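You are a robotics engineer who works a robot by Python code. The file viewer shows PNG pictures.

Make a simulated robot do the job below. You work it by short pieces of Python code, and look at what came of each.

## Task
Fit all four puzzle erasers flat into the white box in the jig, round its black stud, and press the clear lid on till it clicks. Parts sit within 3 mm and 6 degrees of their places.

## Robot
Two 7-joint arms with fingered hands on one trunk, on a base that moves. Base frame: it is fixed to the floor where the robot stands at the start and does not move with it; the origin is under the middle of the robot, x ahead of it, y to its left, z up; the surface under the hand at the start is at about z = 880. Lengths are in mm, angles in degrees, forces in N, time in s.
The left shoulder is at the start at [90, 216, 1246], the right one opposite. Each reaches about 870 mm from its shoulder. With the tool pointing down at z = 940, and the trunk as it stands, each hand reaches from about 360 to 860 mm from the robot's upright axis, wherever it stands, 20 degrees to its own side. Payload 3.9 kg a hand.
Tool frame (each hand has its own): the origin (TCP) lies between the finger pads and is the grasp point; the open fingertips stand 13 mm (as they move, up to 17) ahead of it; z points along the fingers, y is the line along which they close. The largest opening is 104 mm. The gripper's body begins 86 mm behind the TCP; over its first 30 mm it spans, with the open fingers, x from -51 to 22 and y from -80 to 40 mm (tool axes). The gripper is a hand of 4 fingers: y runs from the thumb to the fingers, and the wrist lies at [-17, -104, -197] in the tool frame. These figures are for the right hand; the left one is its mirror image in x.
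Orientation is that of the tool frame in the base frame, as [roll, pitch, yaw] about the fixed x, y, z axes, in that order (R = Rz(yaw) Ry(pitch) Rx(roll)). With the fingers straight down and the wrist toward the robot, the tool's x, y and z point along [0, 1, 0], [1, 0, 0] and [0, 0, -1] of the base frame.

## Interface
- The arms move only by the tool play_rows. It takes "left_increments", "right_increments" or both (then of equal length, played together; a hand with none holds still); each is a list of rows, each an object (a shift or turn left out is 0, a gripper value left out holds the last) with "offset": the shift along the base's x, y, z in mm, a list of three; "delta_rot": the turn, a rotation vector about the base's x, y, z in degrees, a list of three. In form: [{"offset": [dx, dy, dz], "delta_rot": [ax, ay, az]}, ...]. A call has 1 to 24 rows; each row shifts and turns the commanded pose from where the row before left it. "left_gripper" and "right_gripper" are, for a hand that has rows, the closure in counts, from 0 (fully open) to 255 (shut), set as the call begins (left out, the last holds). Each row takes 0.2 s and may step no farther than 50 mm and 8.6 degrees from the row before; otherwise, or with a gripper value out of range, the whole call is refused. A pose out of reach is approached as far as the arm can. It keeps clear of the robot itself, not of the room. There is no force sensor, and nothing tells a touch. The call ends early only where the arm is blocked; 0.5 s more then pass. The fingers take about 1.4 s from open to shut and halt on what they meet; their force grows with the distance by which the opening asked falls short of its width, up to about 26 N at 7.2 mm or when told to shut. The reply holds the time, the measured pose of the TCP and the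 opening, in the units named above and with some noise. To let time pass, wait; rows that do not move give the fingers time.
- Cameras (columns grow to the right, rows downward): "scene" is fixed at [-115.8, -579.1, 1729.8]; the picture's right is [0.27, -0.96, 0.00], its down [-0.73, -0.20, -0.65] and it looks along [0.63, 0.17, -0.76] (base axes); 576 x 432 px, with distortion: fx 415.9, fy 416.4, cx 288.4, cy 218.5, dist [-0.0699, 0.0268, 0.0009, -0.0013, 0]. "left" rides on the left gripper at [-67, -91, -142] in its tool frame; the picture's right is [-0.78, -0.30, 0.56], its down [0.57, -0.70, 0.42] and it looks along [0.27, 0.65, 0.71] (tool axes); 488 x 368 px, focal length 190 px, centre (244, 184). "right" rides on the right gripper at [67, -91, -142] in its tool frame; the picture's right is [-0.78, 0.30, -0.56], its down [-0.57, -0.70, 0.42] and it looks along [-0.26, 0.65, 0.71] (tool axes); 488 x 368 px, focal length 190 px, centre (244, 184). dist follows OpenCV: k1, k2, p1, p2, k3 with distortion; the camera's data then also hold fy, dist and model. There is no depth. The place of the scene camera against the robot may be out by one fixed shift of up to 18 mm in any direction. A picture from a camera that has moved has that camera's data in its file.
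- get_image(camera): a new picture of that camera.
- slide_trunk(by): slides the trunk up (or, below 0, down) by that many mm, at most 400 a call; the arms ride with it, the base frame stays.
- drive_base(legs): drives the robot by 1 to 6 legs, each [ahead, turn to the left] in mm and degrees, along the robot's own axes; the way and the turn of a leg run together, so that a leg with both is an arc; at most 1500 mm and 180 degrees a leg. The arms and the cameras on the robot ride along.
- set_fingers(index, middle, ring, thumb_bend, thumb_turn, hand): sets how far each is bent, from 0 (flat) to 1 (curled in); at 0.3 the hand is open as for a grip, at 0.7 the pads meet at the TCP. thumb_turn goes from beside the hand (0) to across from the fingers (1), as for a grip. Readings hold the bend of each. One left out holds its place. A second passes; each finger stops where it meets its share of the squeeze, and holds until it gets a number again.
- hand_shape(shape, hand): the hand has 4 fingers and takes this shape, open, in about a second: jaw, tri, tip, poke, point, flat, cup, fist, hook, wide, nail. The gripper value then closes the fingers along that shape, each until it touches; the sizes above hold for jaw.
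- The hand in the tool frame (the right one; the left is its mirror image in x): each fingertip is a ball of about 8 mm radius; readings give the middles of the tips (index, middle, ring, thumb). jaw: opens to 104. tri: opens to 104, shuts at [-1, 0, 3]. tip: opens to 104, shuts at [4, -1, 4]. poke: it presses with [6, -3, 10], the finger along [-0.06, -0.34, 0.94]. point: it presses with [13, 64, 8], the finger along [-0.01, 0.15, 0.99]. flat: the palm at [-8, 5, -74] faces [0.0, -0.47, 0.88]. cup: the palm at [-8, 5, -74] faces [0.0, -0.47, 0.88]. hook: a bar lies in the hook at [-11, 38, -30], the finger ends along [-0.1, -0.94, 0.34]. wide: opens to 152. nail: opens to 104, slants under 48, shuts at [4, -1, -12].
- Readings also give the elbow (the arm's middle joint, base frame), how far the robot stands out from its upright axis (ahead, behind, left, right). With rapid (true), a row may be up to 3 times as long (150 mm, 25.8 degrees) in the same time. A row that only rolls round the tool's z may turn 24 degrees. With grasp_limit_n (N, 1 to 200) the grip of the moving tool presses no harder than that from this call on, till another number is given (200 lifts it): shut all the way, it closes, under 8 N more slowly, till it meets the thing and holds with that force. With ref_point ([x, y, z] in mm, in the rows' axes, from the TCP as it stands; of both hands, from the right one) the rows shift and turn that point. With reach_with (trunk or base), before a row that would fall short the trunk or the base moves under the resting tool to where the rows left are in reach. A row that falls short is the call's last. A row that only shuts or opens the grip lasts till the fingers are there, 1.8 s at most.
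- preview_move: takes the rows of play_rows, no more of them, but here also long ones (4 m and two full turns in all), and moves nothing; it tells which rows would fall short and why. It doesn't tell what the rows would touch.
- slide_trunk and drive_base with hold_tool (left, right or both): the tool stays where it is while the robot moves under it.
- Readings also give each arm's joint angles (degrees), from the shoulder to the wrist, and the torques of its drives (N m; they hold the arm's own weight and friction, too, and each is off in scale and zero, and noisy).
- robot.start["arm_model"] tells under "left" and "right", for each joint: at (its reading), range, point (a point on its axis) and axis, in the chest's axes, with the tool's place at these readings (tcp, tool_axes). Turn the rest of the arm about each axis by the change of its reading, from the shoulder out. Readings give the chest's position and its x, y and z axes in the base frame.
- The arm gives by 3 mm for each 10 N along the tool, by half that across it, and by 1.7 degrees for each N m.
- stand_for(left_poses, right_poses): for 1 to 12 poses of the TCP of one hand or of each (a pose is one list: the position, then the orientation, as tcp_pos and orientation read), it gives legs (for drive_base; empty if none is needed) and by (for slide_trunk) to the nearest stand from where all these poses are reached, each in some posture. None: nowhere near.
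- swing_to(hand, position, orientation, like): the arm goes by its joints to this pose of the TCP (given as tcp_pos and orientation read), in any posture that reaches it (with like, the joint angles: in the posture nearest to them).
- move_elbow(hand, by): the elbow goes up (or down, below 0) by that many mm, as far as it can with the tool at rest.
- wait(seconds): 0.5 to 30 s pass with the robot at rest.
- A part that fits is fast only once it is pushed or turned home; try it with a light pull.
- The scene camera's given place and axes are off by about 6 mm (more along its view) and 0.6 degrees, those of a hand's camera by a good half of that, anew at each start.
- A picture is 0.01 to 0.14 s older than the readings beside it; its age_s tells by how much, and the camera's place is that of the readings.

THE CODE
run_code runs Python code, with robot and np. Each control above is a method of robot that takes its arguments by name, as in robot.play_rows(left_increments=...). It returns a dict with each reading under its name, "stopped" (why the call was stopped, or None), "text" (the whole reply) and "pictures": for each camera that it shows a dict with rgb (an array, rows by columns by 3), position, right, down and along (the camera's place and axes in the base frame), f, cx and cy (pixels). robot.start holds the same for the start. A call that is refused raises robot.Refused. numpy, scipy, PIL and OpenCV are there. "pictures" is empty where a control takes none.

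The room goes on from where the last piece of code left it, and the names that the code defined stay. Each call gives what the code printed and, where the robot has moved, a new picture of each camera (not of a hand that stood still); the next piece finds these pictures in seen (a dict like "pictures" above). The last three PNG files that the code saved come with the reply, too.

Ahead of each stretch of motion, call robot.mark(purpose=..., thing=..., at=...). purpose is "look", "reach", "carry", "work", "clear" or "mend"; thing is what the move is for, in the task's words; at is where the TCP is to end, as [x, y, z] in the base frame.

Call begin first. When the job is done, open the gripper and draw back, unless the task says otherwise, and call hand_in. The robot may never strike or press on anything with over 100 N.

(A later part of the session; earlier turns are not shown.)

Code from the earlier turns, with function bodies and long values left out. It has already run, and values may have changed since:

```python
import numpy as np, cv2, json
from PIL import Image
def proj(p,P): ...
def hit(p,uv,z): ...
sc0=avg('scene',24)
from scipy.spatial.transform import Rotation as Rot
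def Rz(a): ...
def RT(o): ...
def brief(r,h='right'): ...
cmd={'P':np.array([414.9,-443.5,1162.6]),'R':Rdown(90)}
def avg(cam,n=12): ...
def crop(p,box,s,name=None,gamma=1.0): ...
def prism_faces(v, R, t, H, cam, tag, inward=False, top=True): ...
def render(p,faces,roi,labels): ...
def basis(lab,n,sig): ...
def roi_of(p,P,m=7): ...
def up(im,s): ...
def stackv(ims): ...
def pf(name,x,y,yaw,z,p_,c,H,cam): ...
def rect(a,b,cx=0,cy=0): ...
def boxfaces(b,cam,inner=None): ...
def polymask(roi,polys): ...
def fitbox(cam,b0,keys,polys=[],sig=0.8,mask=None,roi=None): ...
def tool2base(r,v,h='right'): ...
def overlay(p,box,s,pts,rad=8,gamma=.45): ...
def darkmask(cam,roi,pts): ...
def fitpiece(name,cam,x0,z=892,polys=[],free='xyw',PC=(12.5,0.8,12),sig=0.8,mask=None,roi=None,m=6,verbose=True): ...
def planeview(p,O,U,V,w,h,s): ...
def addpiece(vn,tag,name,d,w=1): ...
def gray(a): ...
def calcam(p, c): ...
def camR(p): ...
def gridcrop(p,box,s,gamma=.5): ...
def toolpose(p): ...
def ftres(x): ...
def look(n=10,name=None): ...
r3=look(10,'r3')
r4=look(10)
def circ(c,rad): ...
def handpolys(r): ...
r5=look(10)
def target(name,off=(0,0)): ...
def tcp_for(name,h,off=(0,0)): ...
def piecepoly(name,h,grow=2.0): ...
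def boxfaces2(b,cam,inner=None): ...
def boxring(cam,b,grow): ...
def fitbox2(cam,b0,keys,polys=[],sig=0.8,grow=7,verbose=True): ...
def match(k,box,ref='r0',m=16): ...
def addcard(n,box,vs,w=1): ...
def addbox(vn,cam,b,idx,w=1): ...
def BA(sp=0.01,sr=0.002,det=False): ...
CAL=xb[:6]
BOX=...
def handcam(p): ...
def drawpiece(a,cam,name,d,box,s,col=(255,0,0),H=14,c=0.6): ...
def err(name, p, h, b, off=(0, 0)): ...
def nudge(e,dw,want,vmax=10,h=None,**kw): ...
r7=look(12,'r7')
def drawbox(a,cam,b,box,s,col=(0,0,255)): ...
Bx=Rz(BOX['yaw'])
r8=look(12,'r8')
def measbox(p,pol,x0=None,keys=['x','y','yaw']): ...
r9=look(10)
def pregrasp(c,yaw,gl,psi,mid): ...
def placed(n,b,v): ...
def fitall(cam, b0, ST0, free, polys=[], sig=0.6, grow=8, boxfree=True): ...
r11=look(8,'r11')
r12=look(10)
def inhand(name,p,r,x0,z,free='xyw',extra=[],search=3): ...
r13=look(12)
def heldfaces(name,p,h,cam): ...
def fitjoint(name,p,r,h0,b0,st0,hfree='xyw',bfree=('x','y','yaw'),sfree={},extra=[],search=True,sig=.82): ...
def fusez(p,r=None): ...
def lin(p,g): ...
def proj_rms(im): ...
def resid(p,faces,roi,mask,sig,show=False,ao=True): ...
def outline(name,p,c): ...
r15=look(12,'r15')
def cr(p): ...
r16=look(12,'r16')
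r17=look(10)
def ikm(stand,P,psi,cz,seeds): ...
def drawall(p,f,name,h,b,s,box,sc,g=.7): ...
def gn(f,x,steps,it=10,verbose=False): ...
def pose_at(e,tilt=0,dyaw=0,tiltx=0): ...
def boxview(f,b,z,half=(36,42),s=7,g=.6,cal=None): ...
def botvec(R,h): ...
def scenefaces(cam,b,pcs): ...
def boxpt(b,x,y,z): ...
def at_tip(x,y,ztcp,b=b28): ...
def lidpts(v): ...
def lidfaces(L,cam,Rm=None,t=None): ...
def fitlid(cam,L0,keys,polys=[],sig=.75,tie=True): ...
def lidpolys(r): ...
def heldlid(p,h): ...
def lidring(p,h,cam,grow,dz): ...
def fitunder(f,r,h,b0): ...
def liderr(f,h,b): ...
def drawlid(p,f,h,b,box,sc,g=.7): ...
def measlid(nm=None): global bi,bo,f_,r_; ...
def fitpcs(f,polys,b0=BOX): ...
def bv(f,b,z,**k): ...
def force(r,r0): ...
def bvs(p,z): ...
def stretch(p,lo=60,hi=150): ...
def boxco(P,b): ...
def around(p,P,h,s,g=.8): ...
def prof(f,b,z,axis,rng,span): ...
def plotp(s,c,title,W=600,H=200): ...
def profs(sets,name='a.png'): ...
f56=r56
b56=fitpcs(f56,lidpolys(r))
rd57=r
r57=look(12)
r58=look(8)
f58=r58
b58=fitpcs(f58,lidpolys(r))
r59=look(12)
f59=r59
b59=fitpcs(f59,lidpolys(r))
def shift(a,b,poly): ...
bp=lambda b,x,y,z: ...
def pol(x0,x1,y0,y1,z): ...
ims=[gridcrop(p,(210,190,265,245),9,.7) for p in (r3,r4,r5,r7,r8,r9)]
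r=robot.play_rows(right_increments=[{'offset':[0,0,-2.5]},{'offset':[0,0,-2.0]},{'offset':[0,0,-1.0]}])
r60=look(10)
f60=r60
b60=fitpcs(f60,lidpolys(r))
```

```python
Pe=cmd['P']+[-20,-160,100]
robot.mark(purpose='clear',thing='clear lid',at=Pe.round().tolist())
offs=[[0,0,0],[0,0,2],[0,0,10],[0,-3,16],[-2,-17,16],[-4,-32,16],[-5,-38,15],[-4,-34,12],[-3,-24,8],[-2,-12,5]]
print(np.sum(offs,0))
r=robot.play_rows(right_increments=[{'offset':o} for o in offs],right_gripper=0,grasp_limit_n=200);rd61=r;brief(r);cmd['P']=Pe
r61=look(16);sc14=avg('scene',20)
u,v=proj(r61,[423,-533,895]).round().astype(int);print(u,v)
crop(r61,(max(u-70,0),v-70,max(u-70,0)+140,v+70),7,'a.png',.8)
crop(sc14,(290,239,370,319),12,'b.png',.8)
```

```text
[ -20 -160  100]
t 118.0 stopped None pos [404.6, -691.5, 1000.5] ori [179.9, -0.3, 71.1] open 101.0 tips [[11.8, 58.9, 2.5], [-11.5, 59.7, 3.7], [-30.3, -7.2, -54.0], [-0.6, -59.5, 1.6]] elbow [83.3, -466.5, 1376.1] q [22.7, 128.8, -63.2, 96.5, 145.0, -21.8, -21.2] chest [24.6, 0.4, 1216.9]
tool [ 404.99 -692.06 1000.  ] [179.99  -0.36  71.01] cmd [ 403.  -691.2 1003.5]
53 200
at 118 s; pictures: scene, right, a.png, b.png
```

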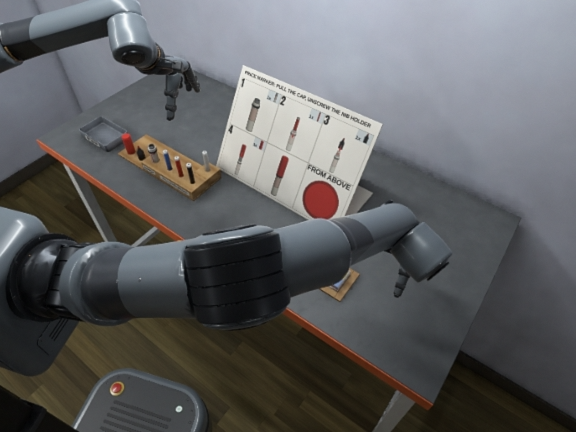

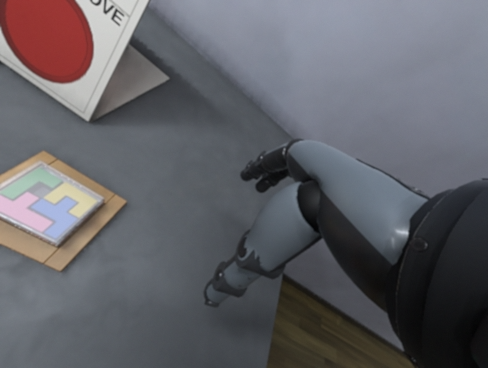

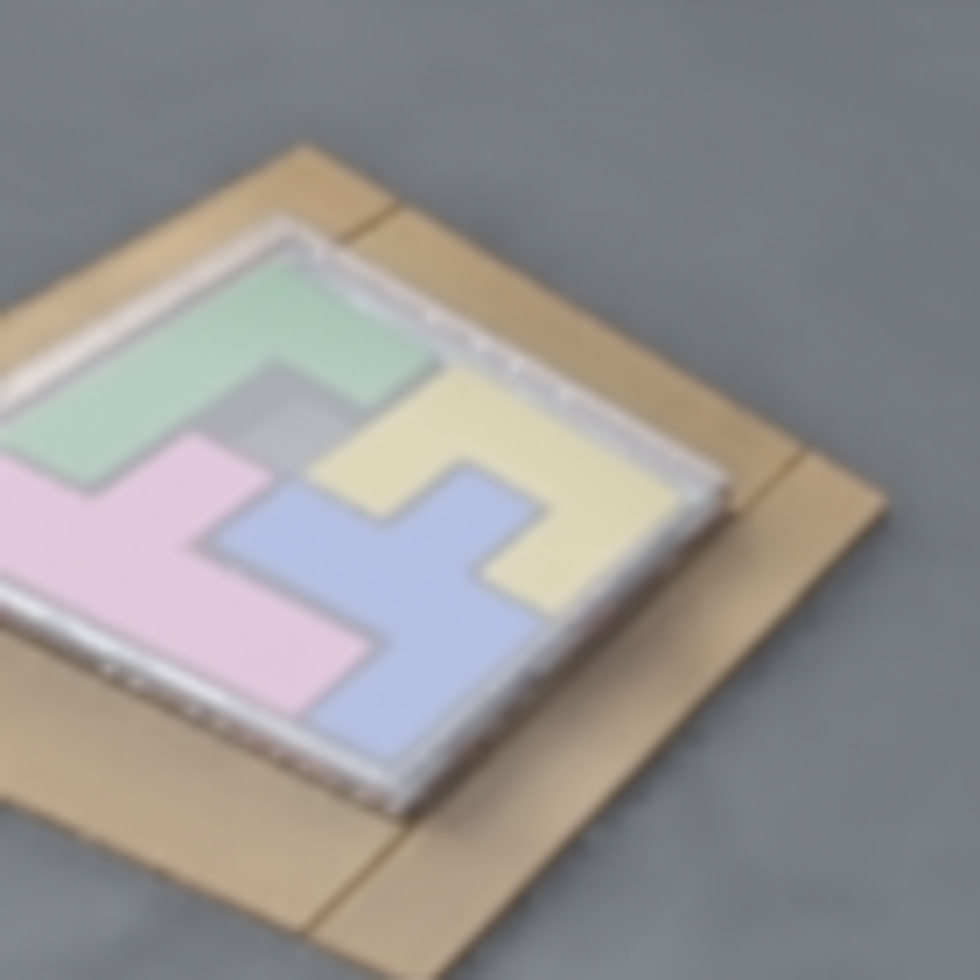

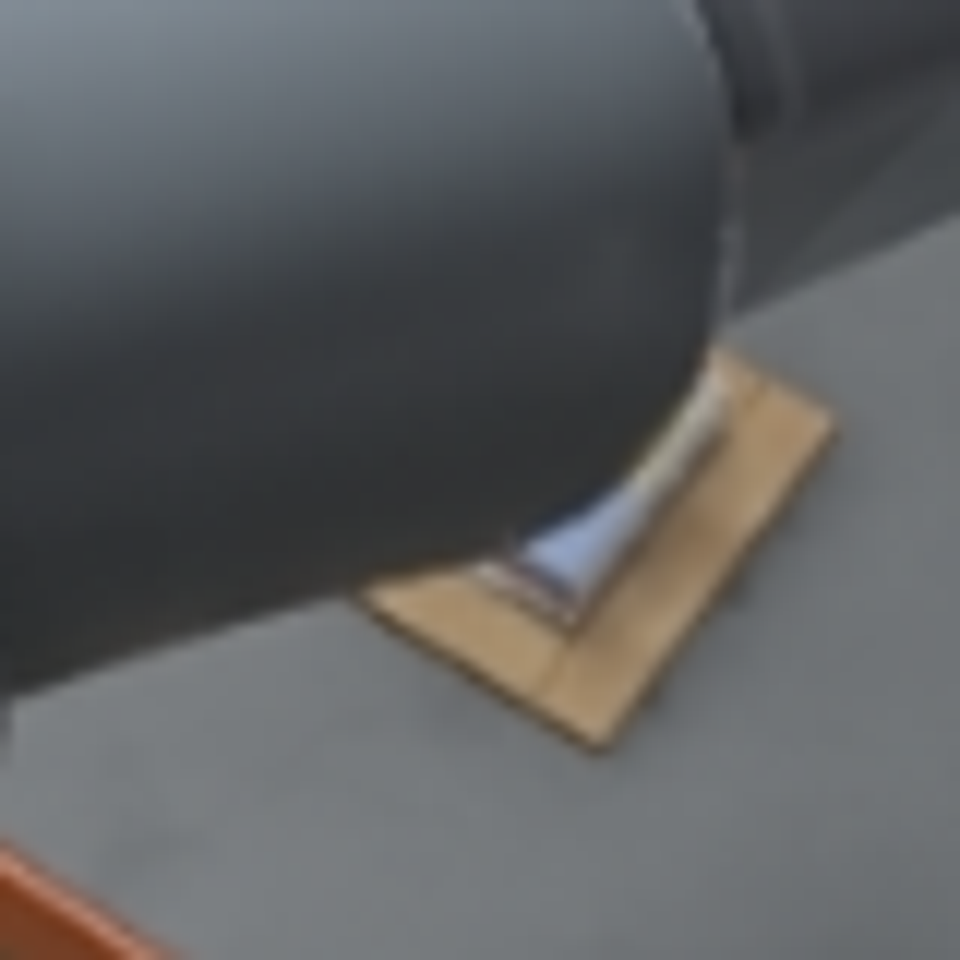

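```python
f61=r61
cam=calcam(f61,CAL)
pts={'a':((25-12.5*0,0),None)}
# align on the erasers' inner corners, then read the lid's edges
obs=[((0,6.25),(193/7-.5,545/7+130-.5)),((-12.5,6.25),(193/7-.5,545/7+130-.5))]
e=boxco(hit(cam,(193/7+.6-.5,545/7+130-.5),890.3+7.7),BOX);print(e.round(1))
e2=boxco(hit(cam,(385/7-.5,641/7+130-.5),890.3+7.7),BOX);print(e2.round(1))
off=(e[:2]+e2[:2])/2-np.array([-12.5-.15,-6.25-.25]);print('off',off)
w=Bx[:2,:2]@off;b61={**BOX,'x':BOX['x']+w[0],'y':BOX['y']+w[1]}
Image.fromarray(np.hstack([bv(f61,b61,7.7),bv(f56,b56,7.7)])).save('a.png')
rows_=[]
for nm,f,b in [('61',f61,b61),('56',f56,b56)]:
    ims=[]
    for t,ax,rng,sp in [('near',0,(-42,-20),(-25,5) if nm=='61' else (5,28)),('far',0,(20,42),(-10,25)),('right',1,(-45,-25),(-20,20)),('left',1,(25,45),(0,20))]:
        s,c,cp=prof(f,b,7.7,ax,rng,sp);ims.append(plotp(s,c*.85,nm+' '+t+' '+str(cp.round(0)),440))
    rows_.append(np.hstack(ims))
Image.fromarray(np.vstack(rows_)).save('b.png')
Image.fromarray(np.vstack([crop(sc0,(20,50,530,330),2,None,.8),crop(sc14,(20,50,530,330),2,None,.8)])).save('c.png')
```

```text
[-14.7   6.3   7.7]
[-14.5 -17.9   7.7]
off [-1.96672085  0.68763536]
at 118 s; pictures: a.png, b.png, c.png
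```

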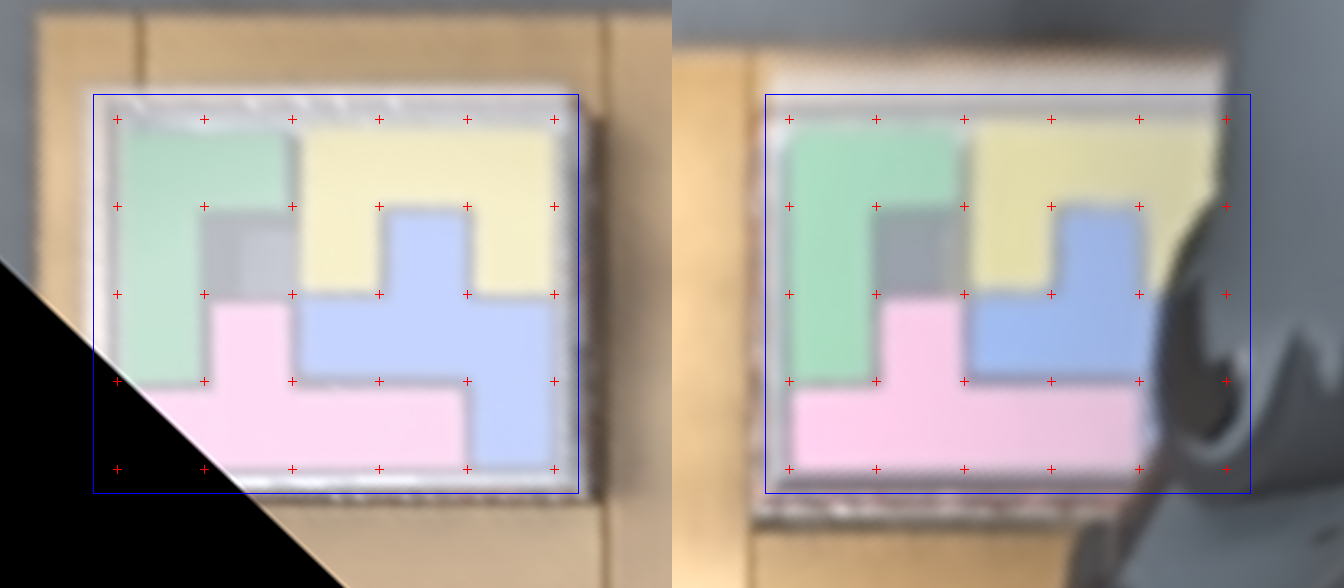

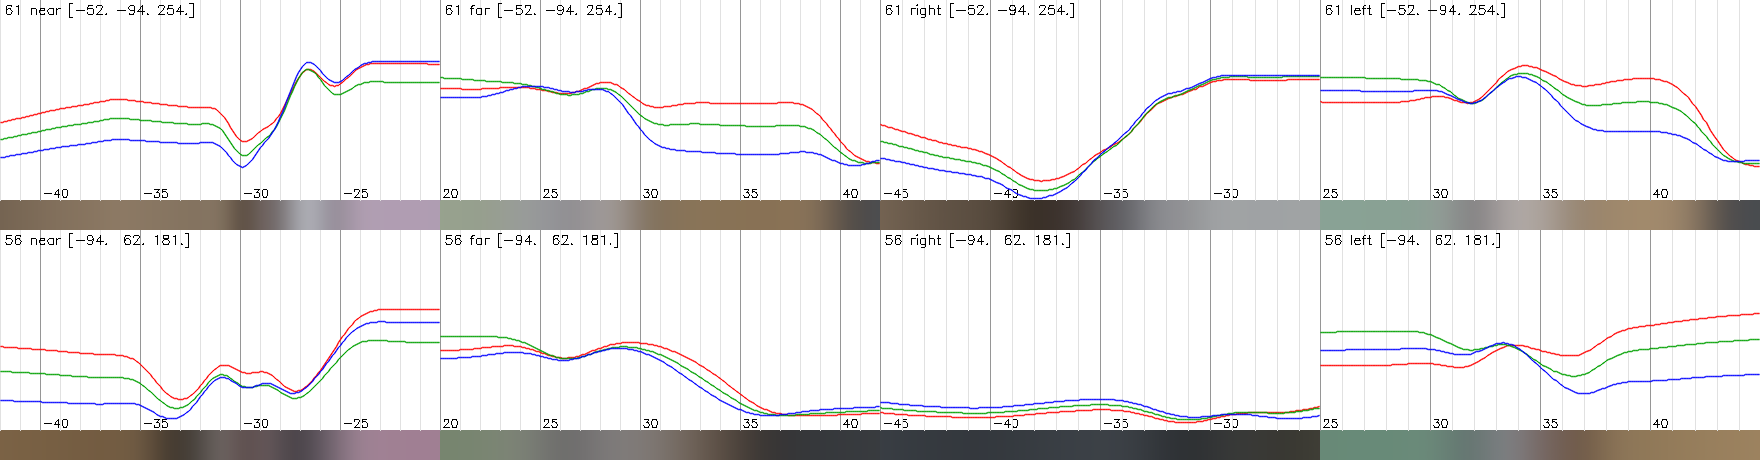

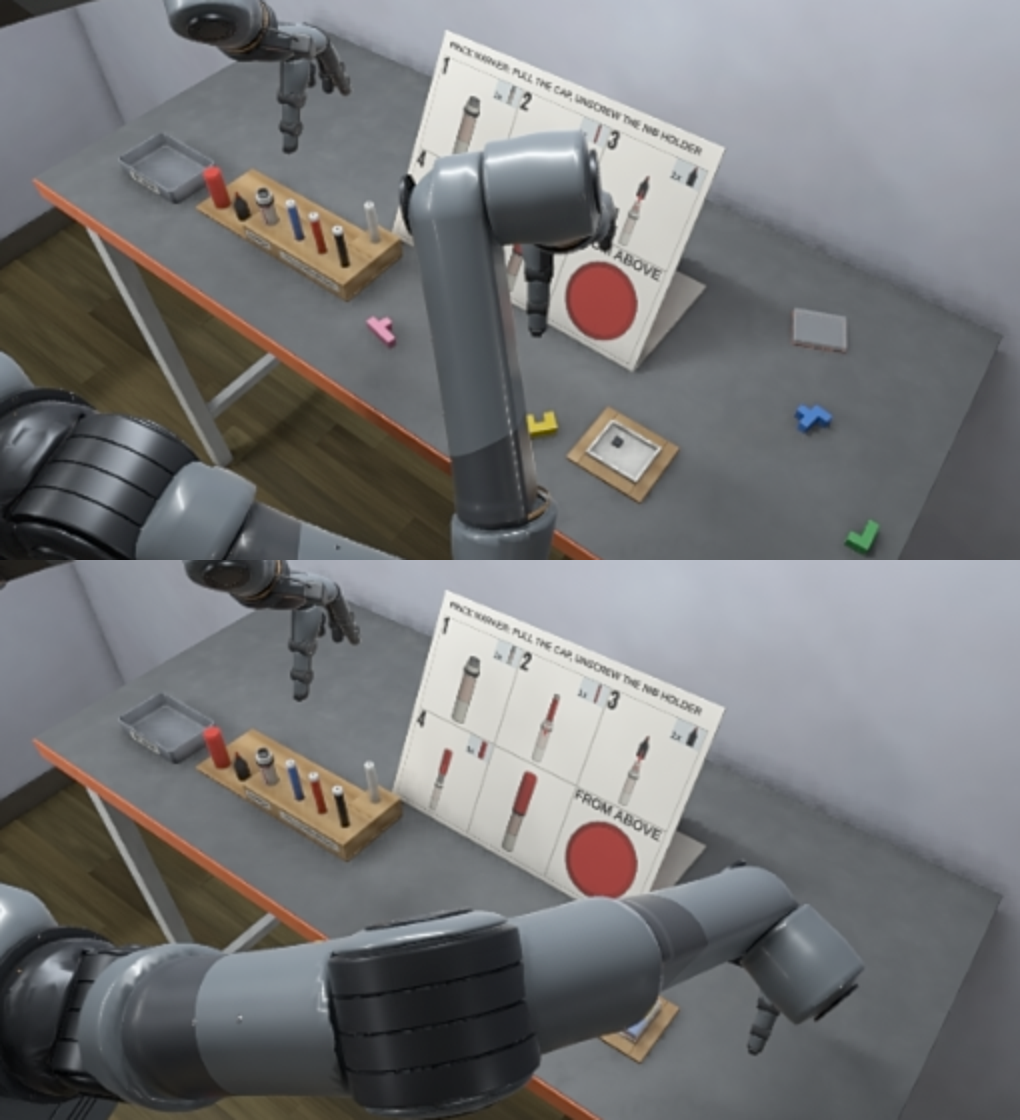

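Request:
hand_in()

```text
Handed in.
```

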